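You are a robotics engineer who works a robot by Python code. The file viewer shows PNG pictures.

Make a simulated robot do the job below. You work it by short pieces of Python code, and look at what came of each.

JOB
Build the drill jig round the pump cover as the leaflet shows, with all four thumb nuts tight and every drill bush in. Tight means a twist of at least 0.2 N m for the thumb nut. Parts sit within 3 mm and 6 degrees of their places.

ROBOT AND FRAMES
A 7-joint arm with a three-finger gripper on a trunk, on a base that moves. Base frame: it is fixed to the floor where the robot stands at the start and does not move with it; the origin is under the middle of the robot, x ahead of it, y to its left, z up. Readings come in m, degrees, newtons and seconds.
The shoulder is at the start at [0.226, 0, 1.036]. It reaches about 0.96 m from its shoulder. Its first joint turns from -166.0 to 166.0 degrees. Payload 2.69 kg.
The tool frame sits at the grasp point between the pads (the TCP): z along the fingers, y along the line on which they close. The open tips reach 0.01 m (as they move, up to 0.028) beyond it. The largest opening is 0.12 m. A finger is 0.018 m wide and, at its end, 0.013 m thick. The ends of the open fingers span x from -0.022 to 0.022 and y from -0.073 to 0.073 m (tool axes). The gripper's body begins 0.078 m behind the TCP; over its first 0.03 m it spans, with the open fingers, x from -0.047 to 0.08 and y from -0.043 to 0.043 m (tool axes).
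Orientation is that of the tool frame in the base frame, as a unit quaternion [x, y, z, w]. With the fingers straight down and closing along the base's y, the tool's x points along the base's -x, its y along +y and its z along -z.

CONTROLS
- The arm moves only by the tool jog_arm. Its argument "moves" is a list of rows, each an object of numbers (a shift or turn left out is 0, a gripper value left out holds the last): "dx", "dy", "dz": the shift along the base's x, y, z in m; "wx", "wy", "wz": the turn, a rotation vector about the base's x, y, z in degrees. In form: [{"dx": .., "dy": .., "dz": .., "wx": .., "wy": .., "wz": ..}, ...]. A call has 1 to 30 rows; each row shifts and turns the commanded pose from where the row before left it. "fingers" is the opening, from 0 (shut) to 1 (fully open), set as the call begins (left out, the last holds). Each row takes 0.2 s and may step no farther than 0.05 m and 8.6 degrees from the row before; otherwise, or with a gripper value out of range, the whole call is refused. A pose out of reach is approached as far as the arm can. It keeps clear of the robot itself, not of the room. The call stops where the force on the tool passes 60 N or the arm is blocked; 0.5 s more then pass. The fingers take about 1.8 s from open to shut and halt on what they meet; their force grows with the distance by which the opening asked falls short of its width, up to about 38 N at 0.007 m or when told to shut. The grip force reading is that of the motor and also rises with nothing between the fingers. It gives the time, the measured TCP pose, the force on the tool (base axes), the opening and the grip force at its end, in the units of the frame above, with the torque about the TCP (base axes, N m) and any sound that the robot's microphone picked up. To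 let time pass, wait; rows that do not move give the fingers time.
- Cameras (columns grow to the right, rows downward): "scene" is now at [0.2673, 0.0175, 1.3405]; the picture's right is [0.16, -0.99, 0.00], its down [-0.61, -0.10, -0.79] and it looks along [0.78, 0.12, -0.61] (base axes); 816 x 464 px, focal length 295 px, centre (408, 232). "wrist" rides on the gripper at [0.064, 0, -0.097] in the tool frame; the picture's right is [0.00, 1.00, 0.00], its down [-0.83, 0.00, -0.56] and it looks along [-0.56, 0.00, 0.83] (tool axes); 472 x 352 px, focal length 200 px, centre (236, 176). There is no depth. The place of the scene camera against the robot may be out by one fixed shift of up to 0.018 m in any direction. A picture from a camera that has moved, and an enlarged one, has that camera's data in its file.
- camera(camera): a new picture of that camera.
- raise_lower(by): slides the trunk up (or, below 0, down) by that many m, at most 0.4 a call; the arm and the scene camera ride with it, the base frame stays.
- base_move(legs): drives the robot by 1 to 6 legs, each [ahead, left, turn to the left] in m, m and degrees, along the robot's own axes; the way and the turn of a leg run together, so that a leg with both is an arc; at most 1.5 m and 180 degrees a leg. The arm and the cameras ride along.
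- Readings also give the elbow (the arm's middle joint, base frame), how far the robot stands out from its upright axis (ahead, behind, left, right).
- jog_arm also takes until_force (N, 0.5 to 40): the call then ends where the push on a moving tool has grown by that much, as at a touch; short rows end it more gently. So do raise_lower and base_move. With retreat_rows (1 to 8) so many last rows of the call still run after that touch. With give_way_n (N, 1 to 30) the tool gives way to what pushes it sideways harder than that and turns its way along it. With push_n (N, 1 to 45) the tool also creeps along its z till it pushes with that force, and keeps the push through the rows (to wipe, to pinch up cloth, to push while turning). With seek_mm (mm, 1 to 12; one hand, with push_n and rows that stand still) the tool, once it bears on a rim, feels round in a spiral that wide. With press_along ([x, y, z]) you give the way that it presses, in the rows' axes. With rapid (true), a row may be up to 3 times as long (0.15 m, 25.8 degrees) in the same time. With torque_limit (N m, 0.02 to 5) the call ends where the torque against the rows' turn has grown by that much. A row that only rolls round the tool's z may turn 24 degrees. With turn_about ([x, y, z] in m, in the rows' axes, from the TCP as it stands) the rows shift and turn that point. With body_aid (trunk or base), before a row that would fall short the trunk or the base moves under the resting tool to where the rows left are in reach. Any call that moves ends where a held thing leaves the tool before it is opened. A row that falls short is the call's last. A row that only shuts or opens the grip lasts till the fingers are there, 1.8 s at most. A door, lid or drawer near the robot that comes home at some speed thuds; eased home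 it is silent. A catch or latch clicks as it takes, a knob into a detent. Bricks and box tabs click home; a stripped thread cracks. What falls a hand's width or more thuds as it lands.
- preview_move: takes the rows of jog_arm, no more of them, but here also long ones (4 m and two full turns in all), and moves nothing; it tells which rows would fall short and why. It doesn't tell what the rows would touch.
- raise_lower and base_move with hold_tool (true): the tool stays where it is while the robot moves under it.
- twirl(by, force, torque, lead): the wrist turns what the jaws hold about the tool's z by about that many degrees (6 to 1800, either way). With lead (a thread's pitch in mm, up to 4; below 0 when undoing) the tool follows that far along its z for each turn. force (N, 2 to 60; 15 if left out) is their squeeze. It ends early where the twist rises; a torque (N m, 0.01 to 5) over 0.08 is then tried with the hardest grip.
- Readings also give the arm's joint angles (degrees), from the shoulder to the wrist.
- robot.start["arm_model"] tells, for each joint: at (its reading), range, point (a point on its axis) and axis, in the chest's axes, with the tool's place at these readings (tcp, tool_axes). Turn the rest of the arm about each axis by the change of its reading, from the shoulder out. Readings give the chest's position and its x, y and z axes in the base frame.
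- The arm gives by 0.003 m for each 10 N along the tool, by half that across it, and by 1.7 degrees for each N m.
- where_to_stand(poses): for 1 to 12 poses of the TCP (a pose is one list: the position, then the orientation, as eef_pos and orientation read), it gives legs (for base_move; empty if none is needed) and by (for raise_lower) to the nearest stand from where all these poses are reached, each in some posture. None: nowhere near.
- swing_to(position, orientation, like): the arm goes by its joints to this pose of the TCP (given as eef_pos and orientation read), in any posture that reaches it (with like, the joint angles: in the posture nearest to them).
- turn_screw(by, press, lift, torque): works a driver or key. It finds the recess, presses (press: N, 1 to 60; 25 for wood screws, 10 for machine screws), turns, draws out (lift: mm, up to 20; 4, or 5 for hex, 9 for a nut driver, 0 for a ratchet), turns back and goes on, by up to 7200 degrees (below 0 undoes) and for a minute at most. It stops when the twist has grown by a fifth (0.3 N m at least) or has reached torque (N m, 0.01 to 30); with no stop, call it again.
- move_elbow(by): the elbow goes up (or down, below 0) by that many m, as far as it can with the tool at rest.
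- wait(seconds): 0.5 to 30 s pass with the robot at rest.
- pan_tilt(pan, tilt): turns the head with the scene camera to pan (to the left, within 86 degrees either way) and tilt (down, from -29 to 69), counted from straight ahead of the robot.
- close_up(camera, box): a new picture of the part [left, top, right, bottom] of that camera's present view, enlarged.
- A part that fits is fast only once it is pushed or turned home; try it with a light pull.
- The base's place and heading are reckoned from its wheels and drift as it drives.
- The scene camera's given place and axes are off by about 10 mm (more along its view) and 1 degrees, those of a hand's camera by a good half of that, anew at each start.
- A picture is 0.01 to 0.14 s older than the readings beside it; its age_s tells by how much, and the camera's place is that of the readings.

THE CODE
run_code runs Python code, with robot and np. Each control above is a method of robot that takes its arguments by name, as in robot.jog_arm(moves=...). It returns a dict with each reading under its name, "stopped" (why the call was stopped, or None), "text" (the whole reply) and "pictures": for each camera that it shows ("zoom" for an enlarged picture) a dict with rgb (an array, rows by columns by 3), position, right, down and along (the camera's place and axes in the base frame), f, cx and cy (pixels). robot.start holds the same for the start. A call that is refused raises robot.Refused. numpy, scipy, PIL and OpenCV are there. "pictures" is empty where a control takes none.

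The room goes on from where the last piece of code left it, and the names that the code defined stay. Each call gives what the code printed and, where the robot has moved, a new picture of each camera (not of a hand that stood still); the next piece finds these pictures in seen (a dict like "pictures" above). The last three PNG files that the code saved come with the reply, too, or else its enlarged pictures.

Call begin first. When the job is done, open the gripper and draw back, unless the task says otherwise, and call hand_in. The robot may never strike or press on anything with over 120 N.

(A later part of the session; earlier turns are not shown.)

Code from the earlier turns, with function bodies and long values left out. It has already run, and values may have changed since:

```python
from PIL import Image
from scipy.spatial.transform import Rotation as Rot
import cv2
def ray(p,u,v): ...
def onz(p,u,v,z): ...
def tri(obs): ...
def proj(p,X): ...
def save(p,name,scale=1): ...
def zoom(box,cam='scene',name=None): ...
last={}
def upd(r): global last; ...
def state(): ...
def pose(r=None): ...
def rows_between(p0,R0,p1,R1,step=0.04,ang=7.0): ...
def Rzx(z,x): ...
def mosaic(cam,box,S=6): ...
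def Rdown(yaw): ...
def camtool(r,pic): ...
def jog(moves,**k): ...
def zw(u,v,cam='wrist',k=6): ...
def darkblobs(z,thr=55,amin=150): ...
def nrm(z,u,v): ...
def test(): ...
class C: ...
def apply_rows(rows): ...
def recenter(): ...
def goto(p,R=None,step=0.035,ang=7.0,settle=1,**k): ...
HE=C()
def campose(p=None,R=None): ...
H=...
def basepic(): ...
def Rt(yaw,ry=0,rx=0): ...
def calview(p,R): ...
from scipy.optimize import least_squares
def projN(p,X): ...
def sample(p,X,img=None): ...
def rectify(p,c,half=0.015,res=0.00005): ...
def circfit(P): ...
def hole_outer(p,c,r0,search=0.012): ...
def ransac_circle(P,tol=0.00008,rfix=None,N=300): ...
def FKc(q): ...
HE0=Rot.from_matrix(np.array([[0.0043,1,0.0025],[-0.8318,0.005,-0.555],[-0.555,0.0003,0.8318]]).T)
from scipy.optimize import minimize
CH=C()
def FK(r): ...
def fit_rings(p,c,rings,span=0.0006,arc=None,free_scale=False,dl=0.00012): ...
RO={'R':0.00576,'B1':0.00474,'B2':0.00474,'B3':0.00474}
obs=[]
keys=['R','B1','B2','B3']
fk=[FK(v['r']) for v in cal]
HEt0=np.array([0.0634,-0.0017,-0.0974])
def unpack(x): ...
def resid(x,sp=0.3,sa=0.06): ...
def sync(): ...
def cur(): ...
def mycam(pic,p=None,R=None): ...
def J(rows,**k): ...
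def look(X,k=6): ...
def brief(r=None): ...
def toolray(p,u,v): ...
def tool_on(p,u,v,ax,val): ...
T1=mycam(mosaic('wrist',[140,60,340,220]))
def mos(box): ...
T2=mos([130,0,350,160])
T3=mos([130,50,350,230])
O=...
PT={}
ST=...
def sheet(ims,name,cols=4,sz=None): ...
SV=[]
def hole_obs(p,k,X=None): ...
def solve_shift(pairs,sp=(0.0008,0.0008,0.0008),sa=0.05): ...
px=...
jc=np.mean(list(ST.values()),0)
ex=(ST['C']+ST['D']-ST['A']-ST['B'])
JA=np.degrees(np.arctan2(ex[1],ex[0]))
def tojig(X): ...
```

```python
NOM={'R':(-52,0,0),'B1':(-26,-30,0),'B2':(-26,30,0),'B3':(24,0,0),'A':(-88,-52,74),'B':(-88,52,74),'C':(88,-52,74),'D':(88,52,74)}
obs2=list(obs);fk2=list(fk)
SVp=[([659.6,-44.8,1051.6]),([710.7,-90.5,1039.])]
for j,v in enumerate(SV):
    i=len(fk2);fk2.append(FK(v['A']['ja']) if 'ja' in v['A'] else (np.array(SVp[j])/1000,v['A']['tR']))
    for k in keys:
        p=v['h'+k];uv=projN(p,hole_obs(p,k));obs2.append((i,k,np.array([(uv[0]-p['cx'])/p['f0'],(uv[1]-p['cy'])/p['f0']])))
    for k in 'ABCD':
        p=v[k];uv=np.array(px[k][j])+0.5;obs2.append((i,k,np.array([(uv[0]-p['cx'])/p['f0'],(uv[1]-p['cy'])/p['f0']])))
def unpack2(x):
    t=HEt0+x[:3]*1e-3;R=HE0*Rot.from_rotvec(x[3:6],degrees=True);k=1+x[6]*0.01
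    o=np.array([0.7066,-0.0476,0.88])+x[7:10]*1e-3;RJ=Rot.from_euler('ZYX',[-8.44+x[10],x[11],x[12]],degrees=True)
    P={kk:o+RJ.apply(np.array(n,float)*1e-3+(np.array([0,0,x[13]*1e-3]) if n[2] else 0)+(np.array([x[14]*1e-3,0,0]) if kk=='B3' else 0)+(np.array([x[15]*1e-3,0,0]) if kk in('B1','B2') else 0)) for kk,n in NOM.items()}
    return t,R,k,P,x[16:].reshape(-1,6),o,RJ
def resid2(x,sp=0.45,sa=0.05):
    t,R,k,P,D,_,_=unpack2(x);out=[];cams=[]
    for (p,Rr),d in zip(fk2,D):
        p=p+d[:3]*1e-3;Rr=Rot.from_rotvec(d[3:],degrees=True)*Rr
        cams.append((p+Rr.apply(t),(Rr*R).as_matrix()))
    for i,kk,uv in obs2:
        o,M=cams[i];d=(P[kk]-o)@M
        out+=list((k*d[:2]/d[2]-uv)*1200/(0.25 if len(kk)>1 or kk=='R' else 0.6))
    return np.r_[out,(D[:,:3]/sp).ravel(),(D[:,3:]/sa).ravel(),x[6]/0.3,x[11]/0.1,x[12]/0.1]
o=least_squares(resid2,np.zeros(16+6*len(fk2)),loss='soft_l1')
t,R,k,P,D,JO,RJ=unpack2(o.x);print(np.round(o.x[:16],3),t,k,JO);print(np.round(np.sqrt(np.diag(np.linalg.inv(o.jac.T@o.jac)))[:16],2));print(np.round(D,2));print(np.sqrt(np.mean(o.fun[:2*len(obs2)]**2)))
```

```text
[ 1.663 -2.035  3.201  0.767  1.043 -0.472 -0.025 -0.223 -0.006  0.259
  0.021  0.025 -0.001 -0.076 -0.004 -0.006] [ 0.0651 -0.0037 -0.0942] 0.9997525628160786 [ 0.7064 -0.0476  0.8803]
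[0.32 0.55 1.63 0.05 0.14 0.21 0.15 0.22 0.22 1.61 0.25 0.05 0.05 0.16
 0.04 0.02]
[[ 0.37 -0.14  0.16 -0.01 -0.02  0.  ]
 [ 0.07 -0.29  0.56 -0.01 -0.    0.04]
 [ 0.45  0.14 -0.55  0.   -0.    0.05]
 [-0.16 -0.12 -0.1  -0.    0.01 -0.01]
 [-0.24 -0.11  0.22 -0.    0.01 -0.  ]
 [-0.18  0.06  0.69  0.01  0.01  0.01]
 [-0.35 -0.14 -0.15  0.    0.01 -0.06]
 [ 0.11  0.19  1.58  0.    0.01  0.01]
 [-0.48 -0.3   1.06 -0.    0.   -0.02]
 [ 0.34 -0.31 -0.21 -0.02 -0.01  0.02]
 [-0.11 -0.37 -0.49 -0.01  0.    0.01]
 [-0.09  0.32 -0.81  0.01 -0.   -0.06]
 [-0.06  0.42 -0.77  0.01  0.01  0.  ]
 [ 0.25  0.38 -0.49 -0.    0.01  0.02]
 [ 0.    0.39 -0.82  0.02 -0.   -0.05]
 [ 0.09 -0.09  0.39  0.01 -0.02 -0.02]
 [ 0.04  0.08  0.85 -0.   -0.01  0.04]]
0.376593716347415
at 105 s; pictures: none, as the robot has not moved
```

```python
HE.t,HE.R,HE.k=t,R,k
JA=-8.42
def jig(x,y,z=0): return JO+Rot.from_euler('z',JA,degrees=True).apply(np.array([x,y,z])*1e-3)
def tojig(X): return Rot.from_euler('z',-JA,degrees=True).apply(np.array(X)-JO)*1000
for kk in keys: H[kk]=jig(*NOM[kk])
H['D']=jig(52,0)
for kk in 'ABCD': ST[kk]=jig(*NOM[kk])
RO={'R':0.00572,'B1':0.00471,'B2':0.00471,'B3':0.00471}
def loc_holes(ks,verbose=True):
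    pairs=[]
    for k in ks:
        p=look(H[k])
        if p is None: continue
        try: pairs.append((p,hole_obs(p,k),H[k]))
        except Exception as e: print(k,'fail',e)
    dp,dR,e=solve_shift(pairs)
    p,R=cur()
    if verbose: print('loc',np.round(dp*1000,2),np.round(dR.as_rotvec(degrees=True),2),'rms',round(e,2),'jig',np.round(tojig(p+dp),2))
    return p+dp,dR*R,pairs
r=goto(jig(15,0,120),Rt(JA),fingers=0.135);print(brief())
r=goto(jig(15,0,36),Rt(JA),step=0.025,settle=2);print(brief())
loc_holes(['R','B1','B2'])
r=J([{'dz':-0.001}]*14,until_force=2.0);print(r['text']);print(brief())
_=loc_holes(['R','B1','B2'])
r=state();print(brief())
```

```text
t=108.5 fk=[720.1 -50.4 998.7] rd=[720.8 -50.8 999.5] ypr=[-8.55  0.2   0.01] F=[-0.6, 0.5, -0.1] M=[0.0, 0.01, 0.0] gap=0.0163 gf=0.1 stop=None
t=109.8 fk=[720.4 -50.8 917.4] rd=[720.6 -50.5 918.4] ypr=[-8.46  0.24 -0.03] F=[-0.33, -0.1, -0.2] M=[0.01, 0.0, 0.0] gap=0.0163 gf=0.0 stop=None
loc [0.18 0.15 1.44] [-0.    0.   -0.02] rms 0.33 jig [14.51 -0.94 38.55]
t: 112.7
eef_pos: [0.7222, -0.049, 0.9074]
orientation: [0.074, 0.997, 0.0, -0.002]
force: [0.3, 0.2, -0.2]
moment: [0.0, 0.01, -0.01]
finger_gap: 0.0163
grip_force: 0.1
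joint angles: [-19.5, 99.9, 78.0, 122.7, 75.0, 94.5, 84.2]
elbow: [0.7765, 0.3041, 1.1067]
joints allow a turn about the tool's z of: [90.0, -260.0]
trunk travel left (down, up): [-0.614, -0.001]
robot x, y, heading: [0.2075, 0.2124, 0.7]
stands out: [0.637, 0.306, 0.306, 0.315]
chest position: [0.3348, 0.2162, 1.0369]
chest axes: [[1.0, 0.0092, 0.0], [-0.0092, 1.0, 0.0], [0.0, 0.0, 1.0]]
head pan, tilt: [-35.0, 45.0]
stopped in row 12: the force on the tool changed by as much as was asked; the commanded pose now lies on the row's line, as far along as the tool got
t=112.7 fk=[721.8 -50.8 907.3] rd=[722.2 -49.  907.4] ypr=[-8.52  0.15 -0.05] F=[0.3, 0.2, -0.2] M=[0.0, 0.01, -0.01] gap=0.0163 gf=0.1 stop=stopped in row 12: the force on the tool changed by as much as was asked; the commanded pose now lies on the row's line, as far along as the tool got
loc [0.08 0.46 1.25] [-0.    0.   -0.03] rms 0.91 jig [15.77 -0.39 28.32]
t=113.2 fk=[721.5 -50.6 907.9] rd=[723.2 -50.6 908.1] ypr=[-8.55  0.2  -0.02] F=[-0.45, 0.12, -0.03] M=[0.05, 0.0, 0.02] gap=0.0163 gf=0.1 stop=None
at 113 s; pictures: scene, wrist, 283_zoom.png, 284_zoom.png, 285_zoom.png
```

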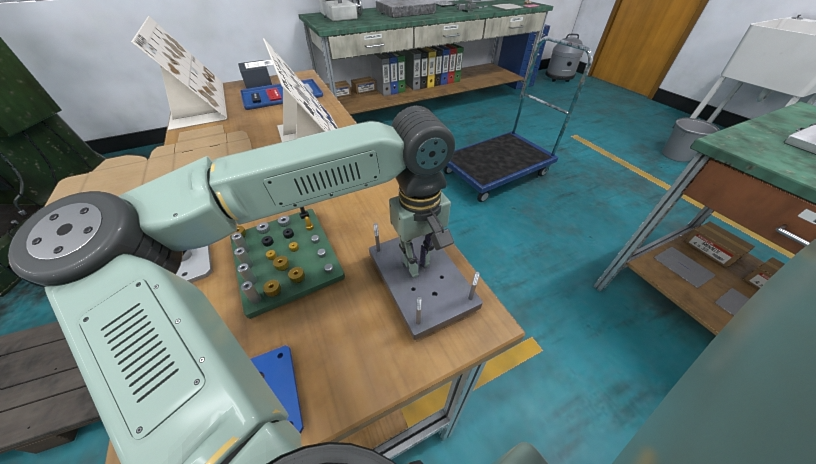

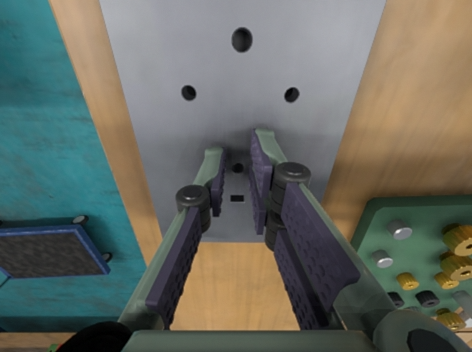

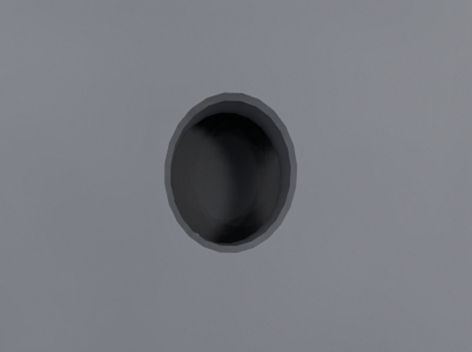

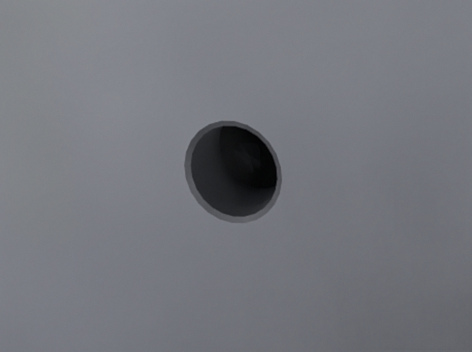

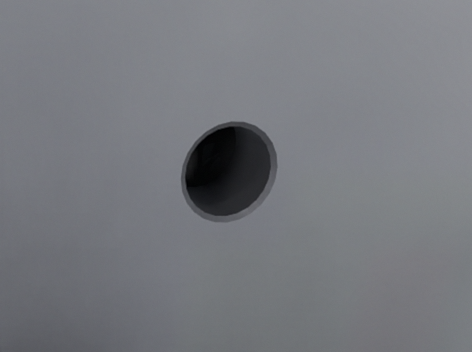

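```python
def L3(tag):
    p,R,_=loc_holes(['R','B1','B2'],False);print(tag,'vis',np.round(tojig(p),2),'fk',np.round(tojig(cur()[0]),2),'rd',np.round(tojig(pose()[0]),1),'ch',last['chest position'],last.get('mean force'),(last['stopped'] or '')[:18]);return p
L3('now')
J([{'dz':0.01},{}]);L3('up10')
J([{'dz':-0.004},{}]);L3('dn4')
J([{'dz':0.004},{}]);L3('up4')
J([{'dz':-0.001}]*4+[{}],until_force=4);L3('dn4 uf')
J([{'dz':0.004},{}]);L3('up4')
J([{'dz':-0.001}]*4+[{}],until_force=4);L3('dn4 uf')
J([{'dz':0.004},{}]);L3('up4')
J([{'dz':-0.001}]*16,until_force=5);L3('touch');state();L3('after');print(last['text'])
```

```text
now vis [16.12 -0.44 28.94] fk [15.43 -0.69 27.68] rd [17.1 -0.5 27.8] ch [0.3348, 0.2163, 1.037] [-0.45, 0.12, -0.03] 
up10 vis [14.86  0.06 39.17] fk [15.19  0.14 37.71] rd [15.2 -0.4 38.8] ch [0.3349, 0.2163, 1.0369] None 
dn4 vis [15.69  0.58 34.82] fk [15.67  0.58 33.45] rd [14.9  0.1 33.9] ch [0.3349, 0.2163, 1.0369] None 
up4 vis [15.14 -0.24 38.12] fk [15.12 -0.31 36.52] rd [15.   0.3 36.9] ch [0.3349, 0.2162, 1.0369] None 
dn4 uf vis [15.3  -0.36 33.46] fk [14.63 -0.33 32.09] rd [16.3  0.7 31.6] ch [0.3349, 0.2162, 1.037] None 
up4 vis [15.29  0.13 37.56] fk [14.76  0.25 36.04] rd [15.9  0.  37.1] ch [0.3348, 0.2162, 1.037] None 
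dn4 uf vis [15.48  0.28 33.12] fk [15.19 -0.32 31.78] rd [16.   0.  31.8] ch [0.3349, 0.2163, 1.0369] None 
up4 vis [15.73  0.33 37.64] fk [14.76  0.25 36.04] rd [15.3  1.3 37.8] ch [0.3348, 0.2163, 1.037] None 
touch vis [16.3  -0.03 27.84] fk [16.11  0.   26.48] rd [15.8  0.1 27.5] ch [0.3348, 0.2163, 1.0369] None stopped in row 13:
after vis [15.85 -0.94 28.89] fk [15.55 -0.71 27.39] rd [15.7 -0.9 27.3] ch [0.3348, 0.2162, 1.0369] [-0.1, 0.05, -0.26] 
t: 122.7
eef_pos: [0.7218, -0.0508, 0.9076]
orientation: [0.074, 0.997, 0.0, -0.002]
force: [-0.5, -0.3, -0.5]
mean force: [-0.1, 0.05, -0.26]
moment: [-0.01, 0.0, -0.03]
finger_gap: 0.0163
grip_force: 0.0
joint angles: [-19.5, 100.0, 78.0, 122.7, 74.9, 94.5, 84.1]
elbow: [0.7783, 0.3034, 1.1072]
trunk travel left (down, up): [-0.614, -0.001]
robot x, y, heading: [0.2075, 0.2124, 0.7]
stands out: [0.637, 0.306, 0.306, 0.315]
chest position: [0.3348, 0.2162, 1.0369]
chest axes: [[1.0, 0.0092, 0.0], [-0.0092, 1.0, 0.0], [0.0, 0.0, 1.0]]
head pan, tilt: [-35.0, 45.0]
at 123 s; pictures: scene, wrist, 324_zoom.png, 325_zoom.png, 326_zoom.png
```

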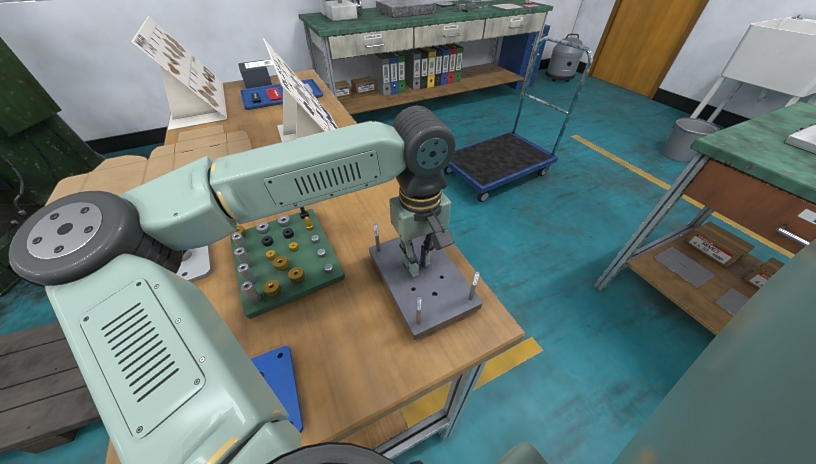

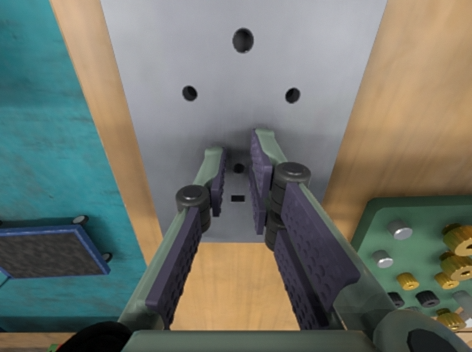

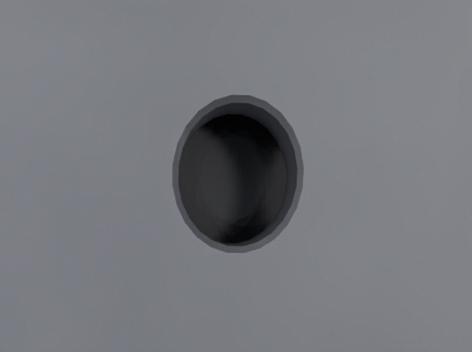

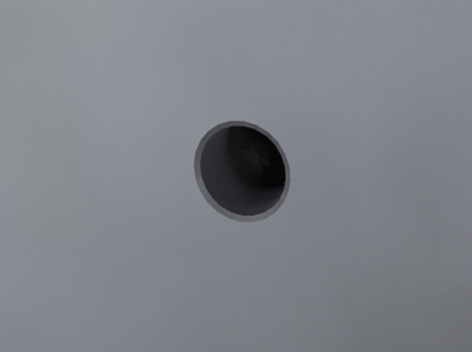

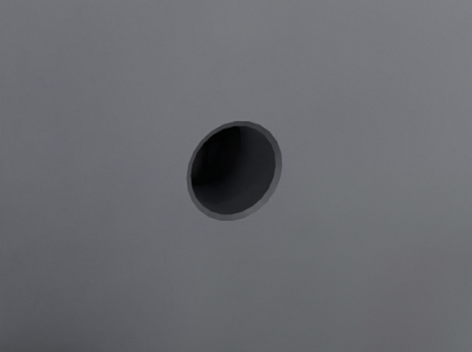

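```python
def FK(r):
    p,R=FKc(r['joint angles'])
    return np.array([CH.p[0],CH.p[1],0.5*(CH.p[2]+r['chest position'][2])])+CH.R.apply(p),CH.R*R
sync()
# re-triangulate the tray with the new calibration
T1,T2,T3=[mycam(T,T['tp'],T['tR']) for T in (T1,T2,T3)]
TT={id(O['b1'][0][0]):T1,id(O['b1'][1][0]):T2,id(O['b1'][2][0]):T3}
for k_,o_ in O.items():
    x,e=tri([(TT[id(p)],u+.5,v+.5) for p,u,v in o_]);PT[k_]=x
print({k_:np.round(v*1000,1) for k_,v in PT.items()})
r=J([{'dz':0.03}]*4)
b=PT['b1']
r=goto([b[0],b[1],1.0],Rt(JA),fingers=0.27);print(brief())
r=goto([b[0],b[1],b[2]+0.045],step=0.025,settle=2);print(brief())
z=look(b);save(z,'a.png',2)
Image.fromarray(rectify(z,b,0.012,0.00004)).save('b.png')
```

```text
{'b1': array([822.2,  92. , 875.8]), 'b2': array([867.1,  87.8, 875.3]), 'b3': array([911.9,  83.6, 875.7]), 'rp': array([956.9,  79.1, 898.7]), 'rpc': array([956.8,  79.2, 872.3]), 'n1': array([835.7, 149.8, 886. ]), 'n2': array([832.3, 196.8, 885.9]), 'n3': array([880.5, 165.1, 886.3]), 'y1': array([916.5, 129.5, 877.3]), 'y2': array([920.8, 175.1, 877.2]), 'k1': array([962.2, 125.7, 876.9]), 'k2': array([965. , 170.2, 876.7]), 's1': array([835.3, 229.7, 910.6]), 's2': array([880.5, 225.5, 910.7]), 's3': array([925.6, 221.2, 910.5]), 'c1': array([797.6,  76. , 864.6]), 'c2': array([802.6,  70. , 865.1]), 'c1b': array([799.4,  72.6, 842.2])}
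t=125.7 fk=[821.8  93.8 996.8] rd=[822.4  93.4 997.2] ypr=[-8.22 -0.08 -0.23] F=[0.6, -0.1, 0.2] M=[0.01, -0.01, -0.02] gap=0.0323 gf=0.1 stop=None
t=126.9 fk=[822.   91.8 918.9] rd=[822.8  92.3 919.3] ypr=[-8.25 -0.1  -0.12] F=[0.51, 0.09, -0.19] M=[0.03, 0.0, 0.02] gap=0.0323 gf=0.0 stop=None
at 127 s; pictures: scene, wrist, a.png, b.png
```

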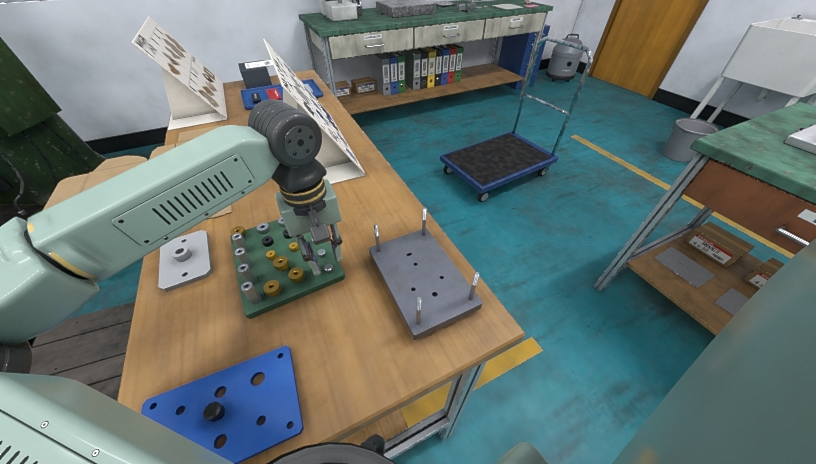

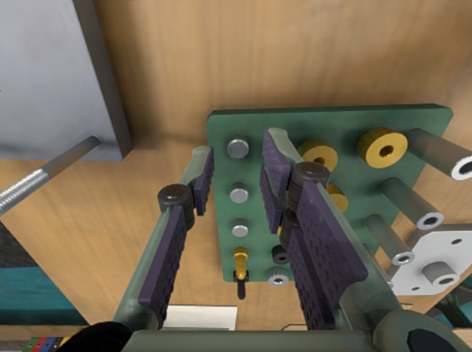

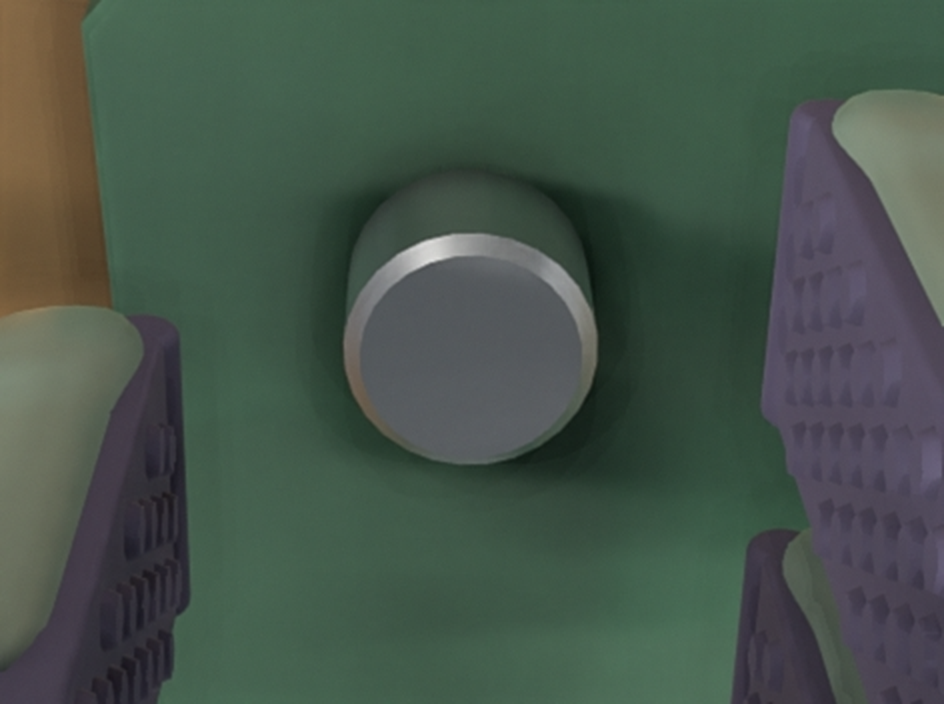

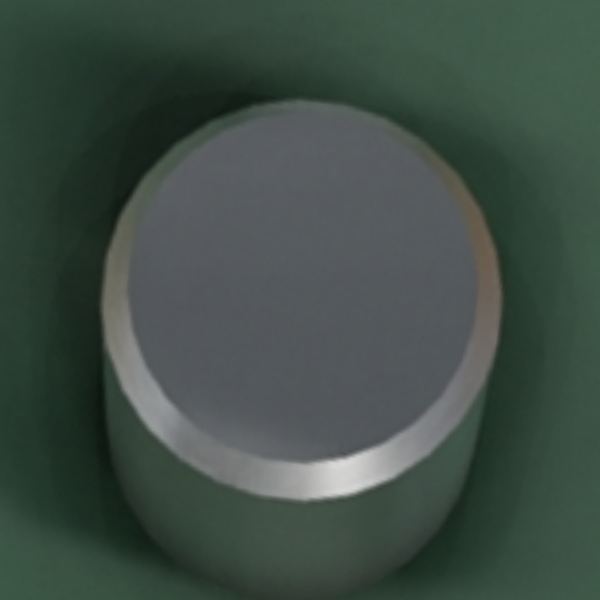

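```python
def fit3(p,c,rings,span=0.0015,free=True,dl=0.00012,Rl=None,grid=0.00025):
    """rings: (r,dz[,arc]) about centre c, in plane normal to z (or Rl). free: also fit range. returns centre, score"""
    img=cv2.GaussianBlur(np.asarray(p['rgb']).astype(np.float32),(0,0),0.8)
    c=np.array(c,float);v=c-p['position'];v/=np.linalg.norm(v)
    Rl=np.eye(3) if Rl is None else Rl.as_matrix()
    A=[];B=[]
    for g in rings:
        r_,dz=g[:2]
        th=np.linspace(0,2*np.pi,90,endpoint=False) if len(g)<3 else np.radians(np.linspace(g[2][0],g[2][1],max(8,int((g[2][1]-g[2][0])/4))))
        U=np.c_[np.cos(th),np.sin(th),0*th]
        A.append(U*(r_+dl)+[0,0,dz]);B.append(U*(r_-dl)+[0,0,dz])
    A=np.vstack(A)@Rl.T;B=np.vstack(B)@Rl.T;AB=np.vstack([A,B]);n=len(A)
    def cen(x): return c+np.array([x[0],x[1],0])*1e-3+(v*x[2]*1e-2 if len(x)>2 else 0)
    def score(x):
        s=sample(p,cen(x)+AB,img);return -np.sqrt(np.linalg.norm(s[:n]-s[n:],axis=1)+1).mean()
    g=np.arange(-span,span+1e-9,grid)*1e3
    cand=sorted(((score((a,b)),a,b) for a in g for b in g))[:3]
    best=None
    for _,a,b in cand:
        x0=np.array([a,b]+([0] if free else []),float)
        o=minimize(score,x0,method='Nelder-Mead',options=dict(xatol=0.004,fatol=1e-4,initial_simplex=np.vstack([x0,x0+0.1*np.eye(len(x0))])))
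        if best is None or o.fun<best.fun: best=o
    return cen(best.x),-best.fun
def draw(p,c,rings,name=None,sc=2,Rl=None,im=None,col=(255,0,0)):
    if im is None: im=cv2.resize(np.asarray(p['rgb']).astype(np.uint8),None,fx=sc,fy=sc,interpolation=cv2.INTER_CUBIC)
    Rl=np.eye(3) if Rl is None else Rl.as_matrix()
    for g in rings:
        th=np.linspace(0,2*np.pi,60,endpoint=False) if len(g)<3 else np.radians(np.linspace(g[2][0],g[2][1],30))
        X=np.array(c)+np.c_[g[0]*np.cos(th),g[0]*np.sin(th),0*th+g[1]]@Rl.T
        for u,v in projN(p,X)*sc-0.5: cv2.circle(im,(int(round(u*16)),int(round(v*16))),16,col,-1,cv2.LINE_AA,4)
    if name: Image.fromarray(im).save(name)
    return im
def intool(p,X): return p['tR'].inv().apply(np.array(X)-p['tp'])*1000
BR=[(0.007,0),(0.008,-0.001)]
c,s=fit3(z,b,BR);print(c*1000,s,intool(z,c))
draw(z,c,BR+[(0.008,-0.011,(120,240)),(0.008,-0.012,(120,240))],'a.png')
```

```text
[822.4086  91.8963 876.3612] 6.710678577423096 [-0.2682  0.2807 42.5815]
at 127 s; pictures: a.png
```

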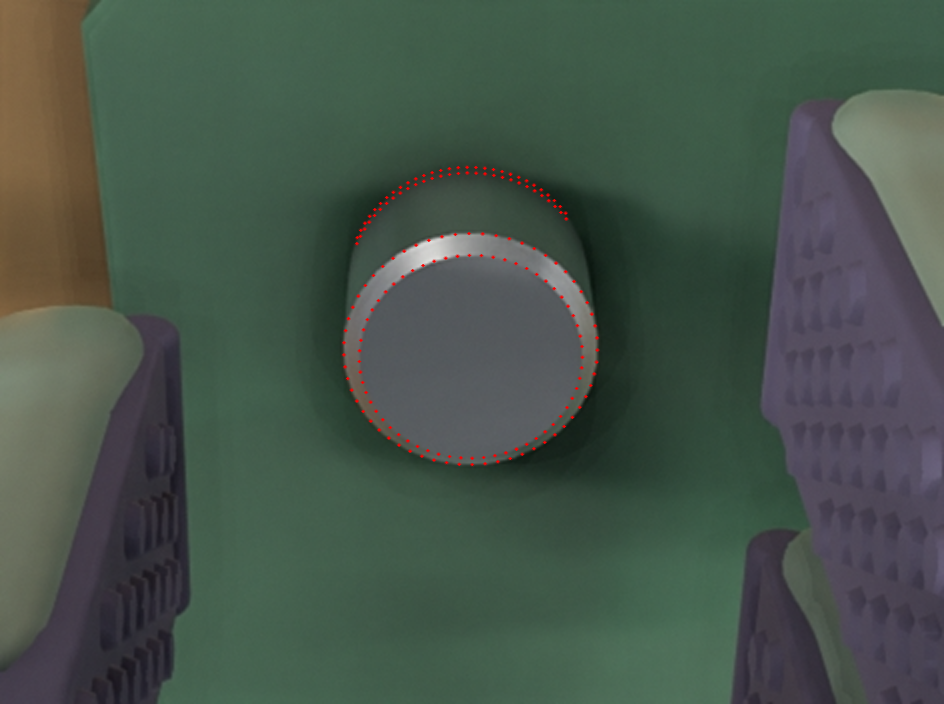

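```python
for u,v in [(797,103),(763,412),(750,535),(176,322),(188,610)]:
    print(np.round(tool_on(z,u/2,v/2,2,0.0278)*1000,1))
def tmove(d,rows=1,settle=1,**k):
    """shift by d (mm, tool axes but level)"""
    yaw=(cur()[1]*Rdown(0).inv()).as_euler('ZYX',degrees=True)[0]
    w_=Rt(yaw).apply(np.array(d)*1e-3)/rows
    return J([dict(dx=float(w_[0]),dy=float(w_[1]),dz=float(w_[2]))]*rows+[{}]*settle,**k)
def meas(X,rings,**k):
    z=look(X);c,s=fit3(z,X,rings,**k);return z,c,intool(z,c),s
e=intool(z,c)
tmove([e[0]-0.5,e[1]+0.2,14],rows=3);z,c,e,s=meas(c,BR);print(e,s,brief())
tmove([e[0]-0.5,e[1]+0.2,e[2]-18.5],rows=3,until_force=6);z,c,e,s=meas(c,BR);print(e,s,brief())
_=draw(z,c,BR,'a.png')
```

```text
[21.9 16.6 27.8]
[ 3.8 16.5 27.8]
[-4.2 16.5 27.8]
[  8.8 -16.5  27.8]
[ -9.9 -16.6  27.8]
[ 0.6343 -0.506  28.991 ] 6.462432384490967 t=127.9 fk=[822.7  92.6 905.8] rd=[824.2  93.3 905.8] ypr=[-8.24 -0.1  -0.08] F=[0.3, -0.2, 0.5] M=[0.01, 0.01, 0.03] gap=0.0323 gf=0.1 stop=None
[ 1.7758  0.8887 18.9005] 7.107930660247803 t=128.9 fk=[823.7  91.1 895.1] rd=[824.6  90.3 896.7] ypr=[-8.13 -0.05 -0.12] F=[0.3, -0.1, -0.5] M=[0.02, 0.0, 0.0] gap=0.0323 gf=0.0 stop=None
at 129 s; pictures: scene, wrist, a.png
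```

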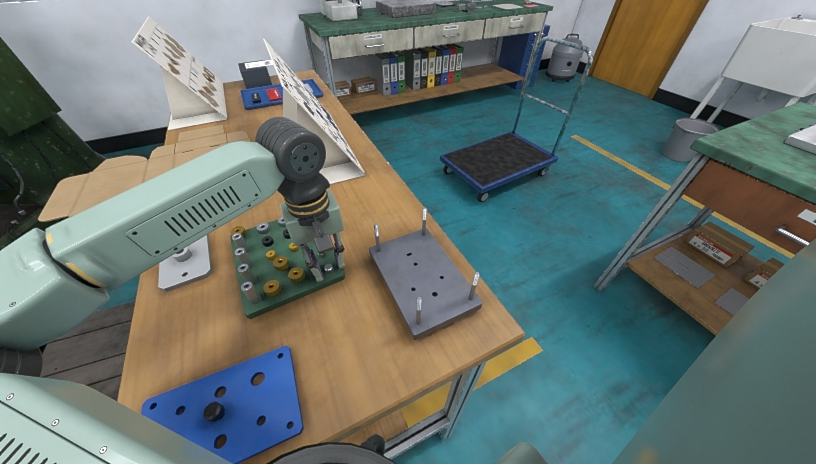

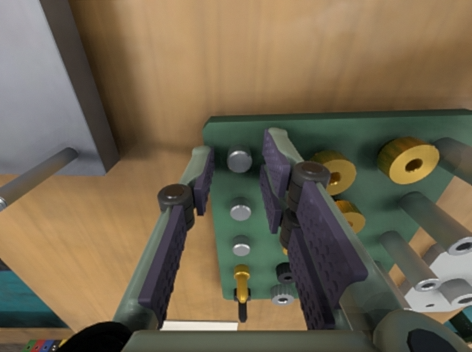

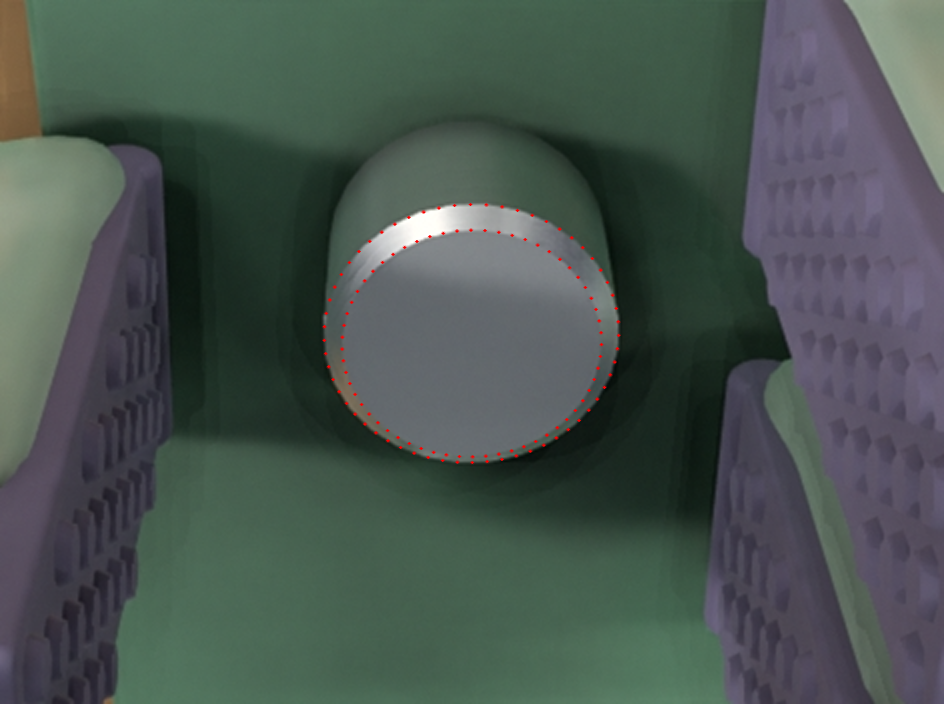

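```python
def M(tag):
    global c
    z=look(c);c2,s=fit3(z,c,BR,span=0.001);e=intool(z,c2);print(tag,np.round(e,2),np.round(cur()[0]*1000,1),np.round(pose()[0]*1000,1),last['joint angles']);return e
M('now');state();M('wait')
for rep in range(2):
    J([{'dz':0.012},{}]);M('up12')
    J([{'dz':-0.004}]*3+[{}]);M('dn 3x4')
    J([{'dz':0.012},{}]);M('up12')
    J([{'dz':-0.004}]*3+[{}],until_force=6);M('dn 3x4 uf')
    J([{'dz':0.012},{}]);M('up12')
    J([{'dz':-0.001}]*12+[{}]);M('dn 12x1')
    J([{'dz':0.012},{}]);M('up12')
    J([{'dz':-0.012}]+[{}]);M('dn 1x12')
```

```text
now [ 1.75  0.89 18.95] [823.7  91.1 895.1] [824.6  90.3 896.7] [-42.7, 97.3, 79.2, 120.3, 78.2, 95.4, 109.8]
wait [ 1.65  0.98 19.04] [823.3  90.8 895.6] [824.5  90.3 896.9] [-42.7, 97.3, 79.1, 120.4, 78.2, 95.4, 109.8]
up12 [ 0.83  0.82 31.05] [822.9  90.9 907.5] [822.9  91.8 908.5] [-42.7, 98.1, 77.7, 120.0, 76.9, 96.2, 109.9]
dn 3x4 [ 1.12  0.86 18.9 ] [823.   91.8 895.1] [823.8  91.8 897.7] [-42.8, 97.4, 79.2, 120.5, 78.2, 95.4, 109.8]
up12 [ 0.51  0.35 30.76] [822.5  91.5 907.3] [822.5  92.6 907.7] [-42.8, 98.1, 77.7, 120.1, 76.9, 96.2, 109.9]
dn 3x4 uf [ 1.6   0.66 19.86] [823.1  90.8 895.9] [823.9  90.9 897.7] [-42.7, 97.4, 79.1, 120.4, 78.1, 95.4, 109.9]
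up12 [ 1.26  0.54 31.87] [823.1  91.5 908. ] [825.   91.9 909.3] [-42.7, 98.2, 77.7, 119.9, 76.8, 96.3, 110.0]
dn 12x1 [ 1.53  0.54 18.9 ] [823.6  91.9 895.2] [824.2  90.8 895.8] [-42.8, 97.4, 79.2, 120.4, 78.2, 95.4, 109.9]
up12 [ 0.66  1.81 31.14] [822.5  90.8 907.5] [823.2  90.9 910.2] [-42.6, 98.3, 77.8, 120.0, 76.8, 96.2, 109.7]
dn 1x12 [ 0.93  0.97 18.58] [823.1  91.4 895.2] [822.9  91.2 896.4] [-42.8, 97.4, 79.2, 120.5, 78.2, 95.3, 109.8]
up12 [ 0.4   1.63 30.32] [821.7  90.4 906.4] [822.4  90.5 907.8] [-42.6, 98.2, 77.9, 120.1, 76.8, 96.1, 109.8]
dn 3x4 [ 0.75  0.9  19.09] [823.1  91.4 895.2] [823.4  91.8 896.4] [-42.8, 97.4, 79.2, 120.5, 78.2, 95.3, 109.8]
up12 [ 1.23  1.61 30.31] [823.2  90.6 906.7] [824.4  91.2 908.2] [-42.6, 98.2, 77.9, 119.9, 76.9, 96.1, 109.9]
dn 3x4 uf [ 0.68  1.34 18.53] [822.9  90.7 895.2] [822.   90.9 895.7] [-42.7, 97.4, 79.2, 120.5, 78.2, 95.3, 109.7]
up12 [ 0.85  0.47 31.53] [823.5  92.2 907.7] [823.8  92.5 909.4] [-42.8, 98.3, 77.8, 119.9, 76.8, 96.2, 110.0]
dn 12x1 [ 1.27  0.49 18.59] [823.1  91.4 895.1] [823.7  92.  895.8] [-42.8, 97.4, 79.2, 120.5, 78.2, 95.3, 109.9]
up12 [ 0.67  0.98 31.75] [822.4  91.1 908.1] [822.6  92.5 909.7] [-42.7, 98.3, 77.7, 120.0, 76.7, 96.2, 109.9]
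dn 1x12 [ 0.92  1.03 18.86] [822.9  91.  895.5] [824.   92.3 896.5] [-42.8, 97.5, 79.2, 120.5, 78.1, 95.2, 109.7]
at 146 s; pictures: scene, wrist, 368_zoom.png, 370_zoom.png, 372_zoom.png
```

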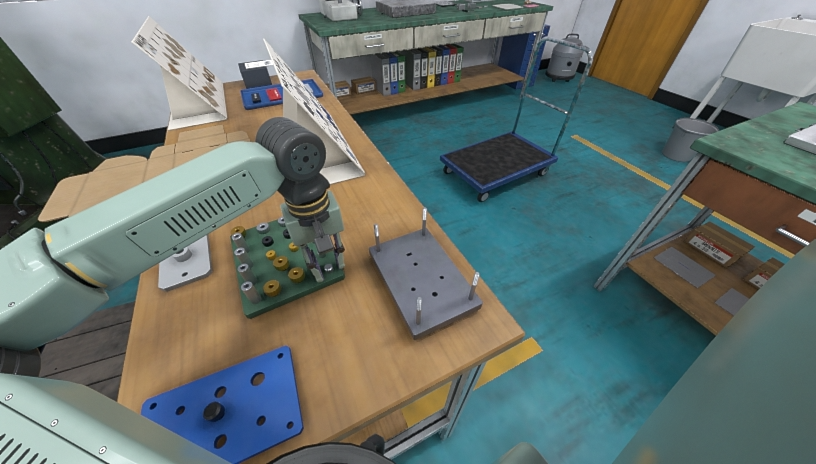

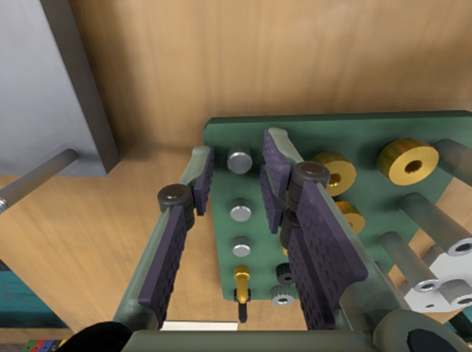

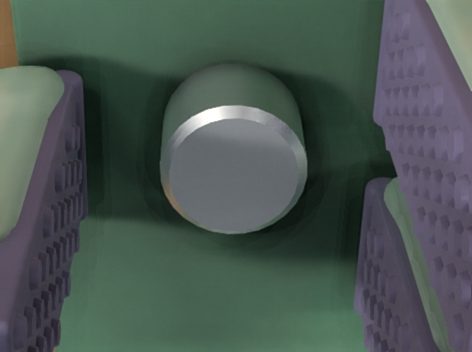

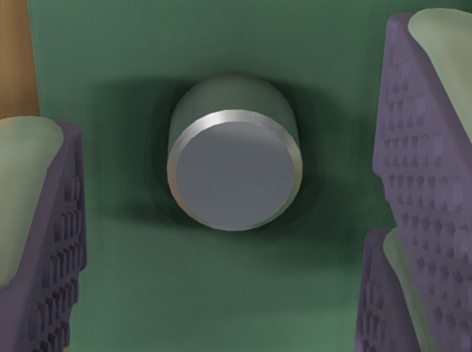

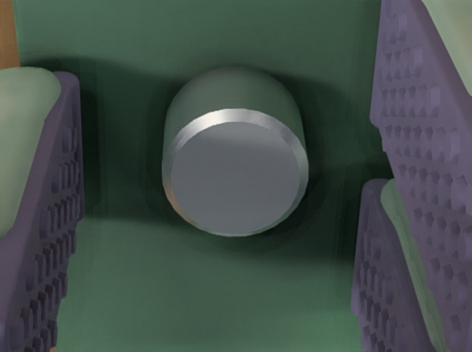

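```python
tmove([1.2,0.5,0.3]);M('pre')
r=J([{}],fingers=0.0);print(brief())
r=state();print(brief());M('closed')
r=J([{'dz':0.003}]*3+[{}],until_force=15);print(brief())
r=J([{'dz':0.01}]*3+[{}]);print(brief())
def ft(e): p,R=cur();return p+R.apply(np.array(e)*1e-3)
z,c,e,s=meas(ft([-0.3,0.5,18.6]),BR);print(e,s);_=draw(z,c,BR+[(0.008,-0.012,(120,240))],'a.png')
robot.pan_tilt(pan=-20,tilt=48)
def sczoom(X,k=6,name=None):
    sc=robot.camera(camera='scene')['pictures']['scene'];u,v=proj(sc,X);z=zw(u,v,'scene',k=k)
    if name: save(z,name)
    return z
_=sczoom(ft([0,0,30]),name='b.png')
```

```text
pre [-0.46  0.39 18.9 ] [821.8  91.8 895.8] [821.5  92.4 897.8] [-43.0, 97.5, 79.1, 120.8, 78.1, 95.2, 109.7]
t=147.0 fk=[821.7  92.1 895.1] rd=[821.5  92.4 897.7] ypr=[-8.23 -0.16 -0.08] F=[0.31, 0.02, 0.18] M=[0.01, 0.01, -0.03] gap=0.0152 gf=35.0 stop=None
t=147.5 fk=[821.7  92.1 895.1] rd=[821.5  92.4 897.7] ypr=[-8.23 -0.16 -0.08] F=[0.07, -0.19, -0.14] M=[-0.03, 0.0, -0.04] gap=0.0152 gf=37.6 stop=None
closed [-0.87  0.44 19.18] [821.7  92.1 895.1] [821.5  92.4 897.7] [-43.0, 97.5, 79.2, 120.8, 78.1, 95.2, 109.7]
t=148.5 fk=[821.8  92.6 904.5] rd=[822.4  92.8 904.9] ypr=[-8.29 -0.21 -0.05] F=[1.0, 0.7, -1.2] M=[0.0, 0.0, 0.01] gap=0.0152 gf=38.4 stop=None
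t=149.5 fk=[821.   91.9 933.2] rd=[821.3  92.4 934.7] ypr=[-8.25 -0.13 -0.1 ] F=[0.3, -0.2, 0.2] M=[-0.01, -0.02, 0.01] gap=0.0152 gf=37.6 stop=None
[-0.93    0.4244 19.2936] 5.186094760894775
at 151 s; pictures: scene, wrist, a.png, b.png
```

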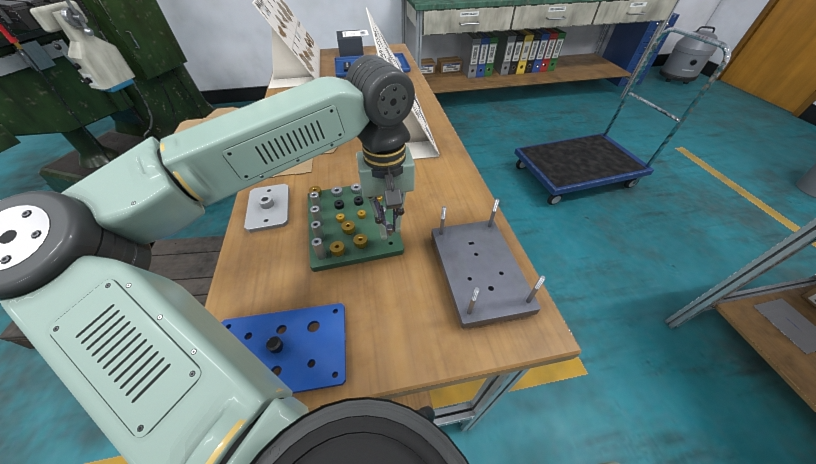

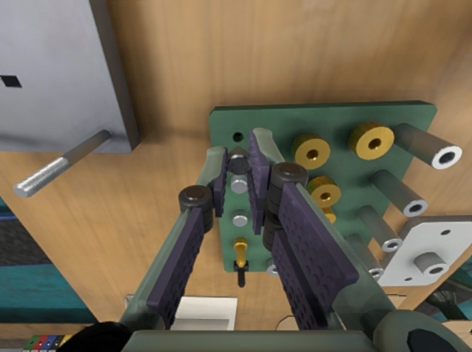

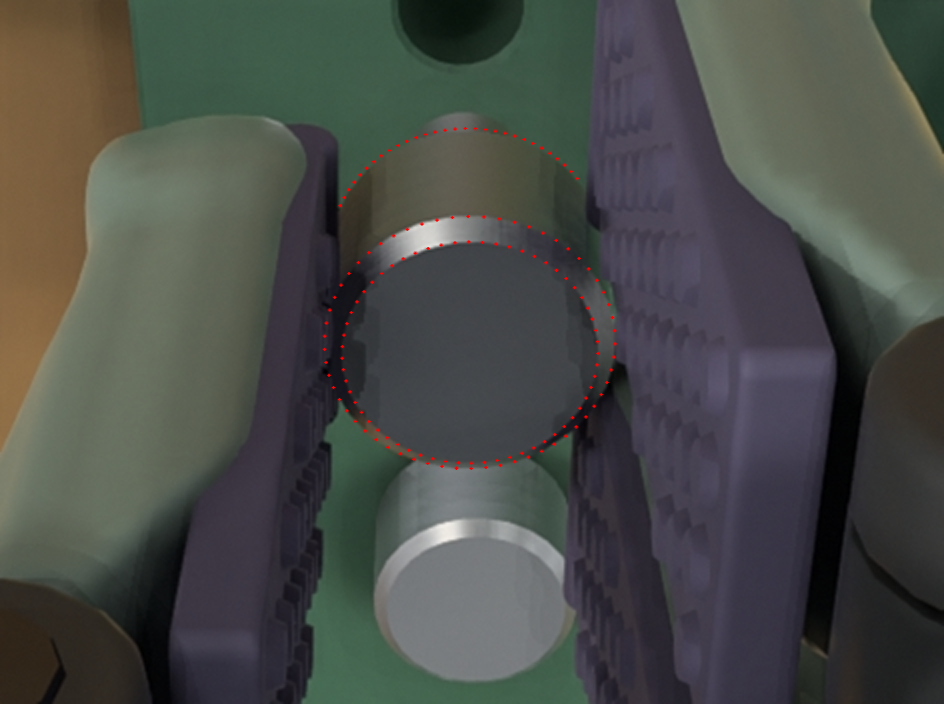

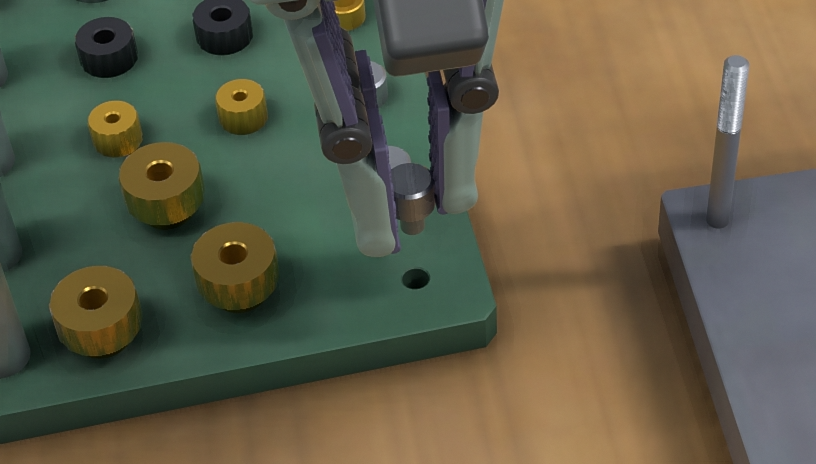

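```python
for L_ in (10,12,14,16,18):
    print(L_,projN(z,c+z['tR'].apply([0.004,0,0.012+L_*1e-3]))*2)
E=np.array([-0.9,0.43,19.25])
def tcp_for(X,e,R): return np.array(X)-R.apply(np.array(e)*1e-3)
def up(zt):
    p,R=cur()
    if p[2]<zt-0.002: return goto([p[0],p[1],zt],settle=0)
up(1.02)
Rg=Rt(JA)
r=goto(np.r_[tcp_for(H['B1'],E,Rg)[:2],1.02],Rg);print(brief())
r=goto(tcp_for(H['B1']+[0,0,0.012+0.014+0.014],E,Rg),Rg,step=0.025,settle=2);print(brief())
_=loc_holes(['R','B1','B2'])
robot.pan_tilt(pan=-35,tilt=48)
_=sczoom(ft([0,0,30]),name='b.png')
save(look(H['B1']),'a.png',2)
```

```text
10 [464.8197 119.4731]
12 [464.2394 105.9471]
14 [463.672   92.7221]
16 [463.1171  79.7882]
18 [462.5743  67.1358]
t=153.6 fk=[ 676.   -73.6 1021.2] rd=[ 676.6  -71.7 1020.9] ypr=[-8.21 -0.24 -0.1 ] F=[-0.9, 0.1, -0.7] M=[0.02, 0.0, -0.01] gap=0.0152 gf=38.2 stop=None
t=154.9 fk=[674.1 -76.  940.2] rd=[674.6 -75.7 942. ] ypr=[-8.28  0.33  0.15] F=[-0.04, 0.21, -0.7] M=[0.0, 0.03, -0.03] gap=0.0152 gf=37.3 stop=None
loc [-0.06  0.06  0.53] [ 0.01  0.   -0.02] rms 0.17 jig [-27.88 -32.73  60.43]
at 156 s; pictures: scene, wrist, b.png, a.png
```

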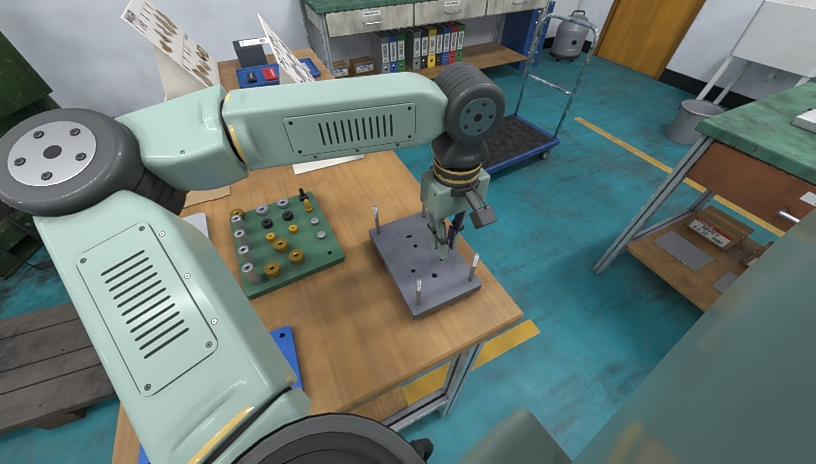

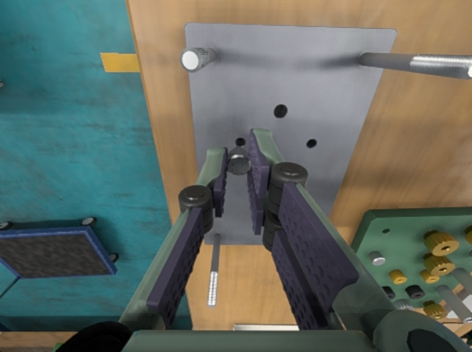

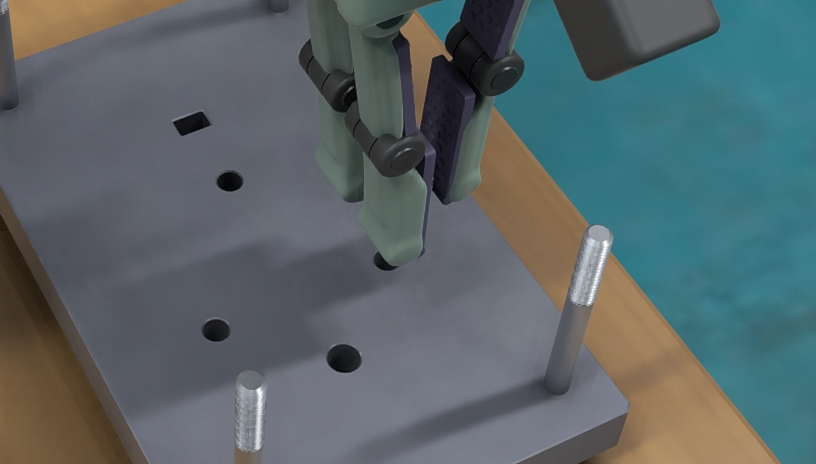

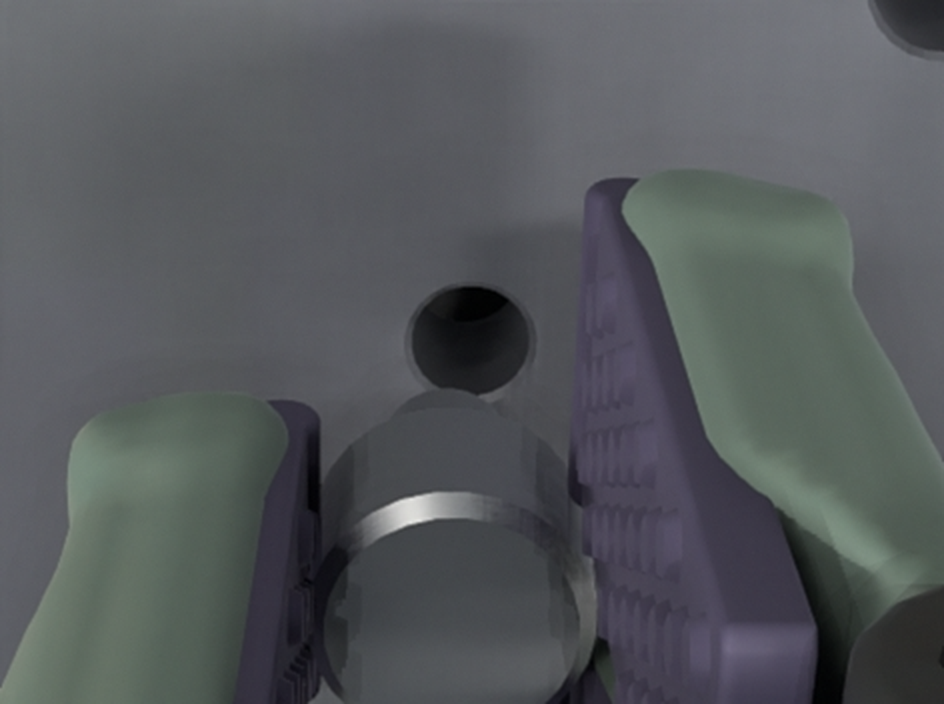

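```python
def HR(k): return [(RO[k],0),(RO[k]-0.0005,-0.0005)]
def loc(feats,verbose=True,span=0.002):
    """feats: list of (X, rings). Returns true tool pose in the jig model's frame"""
    pairs=[];sc_=[]
    for X,rings in feats:
        p=look(X)
        if p is None: continue
        c,s=fit3(p,X,rings,span=span,free=False,grid=0.0003);pairs.append((p,c,X));sc_.append(round(s,1))
    dp,dR,e=solve_shift(pairs)
    p,R=cur()
    if verbose: print('   loc',np.round(dp*1000,2),np.round(dR.as_rotvec(degrees=True),2),'rms',round(e,2),sc_)
    global lastpairs; lastpairs=pairs
    return p+dp,dR*R
def shift(d,dR=None,step=0.004,settle=1,**k):
    d=np.array(d,float);n=int(max(1,np.ceil(np.linalg.norm(d)/step)))
    w_=np.zeros(3) if dR is None else dR.as_rotvec(degrees=True)
    return J([dict(dx=float(d[0]/n),dy=float(d[1]/n),dz=float(d[2]/n),wx=float(w_[0]/n),wy=float(w_[1]/n),wz=float(w_[2]/n))]*n+[{}]*settle,**k)
def err(X,e,feats,verbose=True):
    p,R=loc(feats,verbose);d=p+R.apply(np.array(e)*1e-3)-X
    if verbose: print('   part-target (mm)',np.round(d*1000,2),'ypr',np.round((R*Rdown(0).inv()).as_euler('ZYX',degrees=True),2))
    return d,R
def servo(X,e,feats,hts,Rg,uf=5):
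    for h in hts:
        d,R=err(X,e,feats)
        dR=Rg*R.inv()
        if dR.magnitude()<np.radians(0.25): dR=Rot.identity()
        dd=np.array([0,0,h*1e-3])-d-(dR*R).apply(np.array(e)*1e-3)+R.apply(np.array(e)*1e-3)
        r=shift(dd,dR,until_force=uf)
        if r['stopped']: print('STOP',brief());break
    return err(X,e,feats)[0]
Eb=E+[0,0,24]
F=[(H[k],HR(k)) for k in('R','B2')]
d=servo(H['B1'],Eb,F,[7,4,2],Rg)
```

```text
loc [0.34 0.19 0.55] [ 0. -0. -0.] rms 0.04 [np.float64(5.5), np.float64(5.8)]
   part-target (mm) [-1.13 -1.86 17.19] ypr [-8.28  0.33  0.15]
   loc [ 0.31  0.15 -0.08] [-0.  0.  0.] rms 0.04 [np.float64(5.5), np.float64(5.7)]
   part-target (mm) [0.89 0.1  6.33] ypr [-8.78 -0.11 -0.07]
   loc [0.43 0.07 0.21] [ 0.   -0.   -0.01] rms 0.04 [np.float64(5.4), np.float64(5.6)]
   part-target (mm) [0.06 0.78 3.94] ypr [-8.28 -0.07  0.02]
   loc [ 0.12 -0.13  0.09] [ 0.   -0.   -0.02] rms 0.18 [np.float64(5.5), np.float64(5.7)]
   part-target (mm) [-0.93 -0.8   2.12] ypr [-8.21 -0.11  0.04]
at 158 s; pictures: scene, wrist, 404_zoom.png, 406_zoom.png, 407_zoom.png
```

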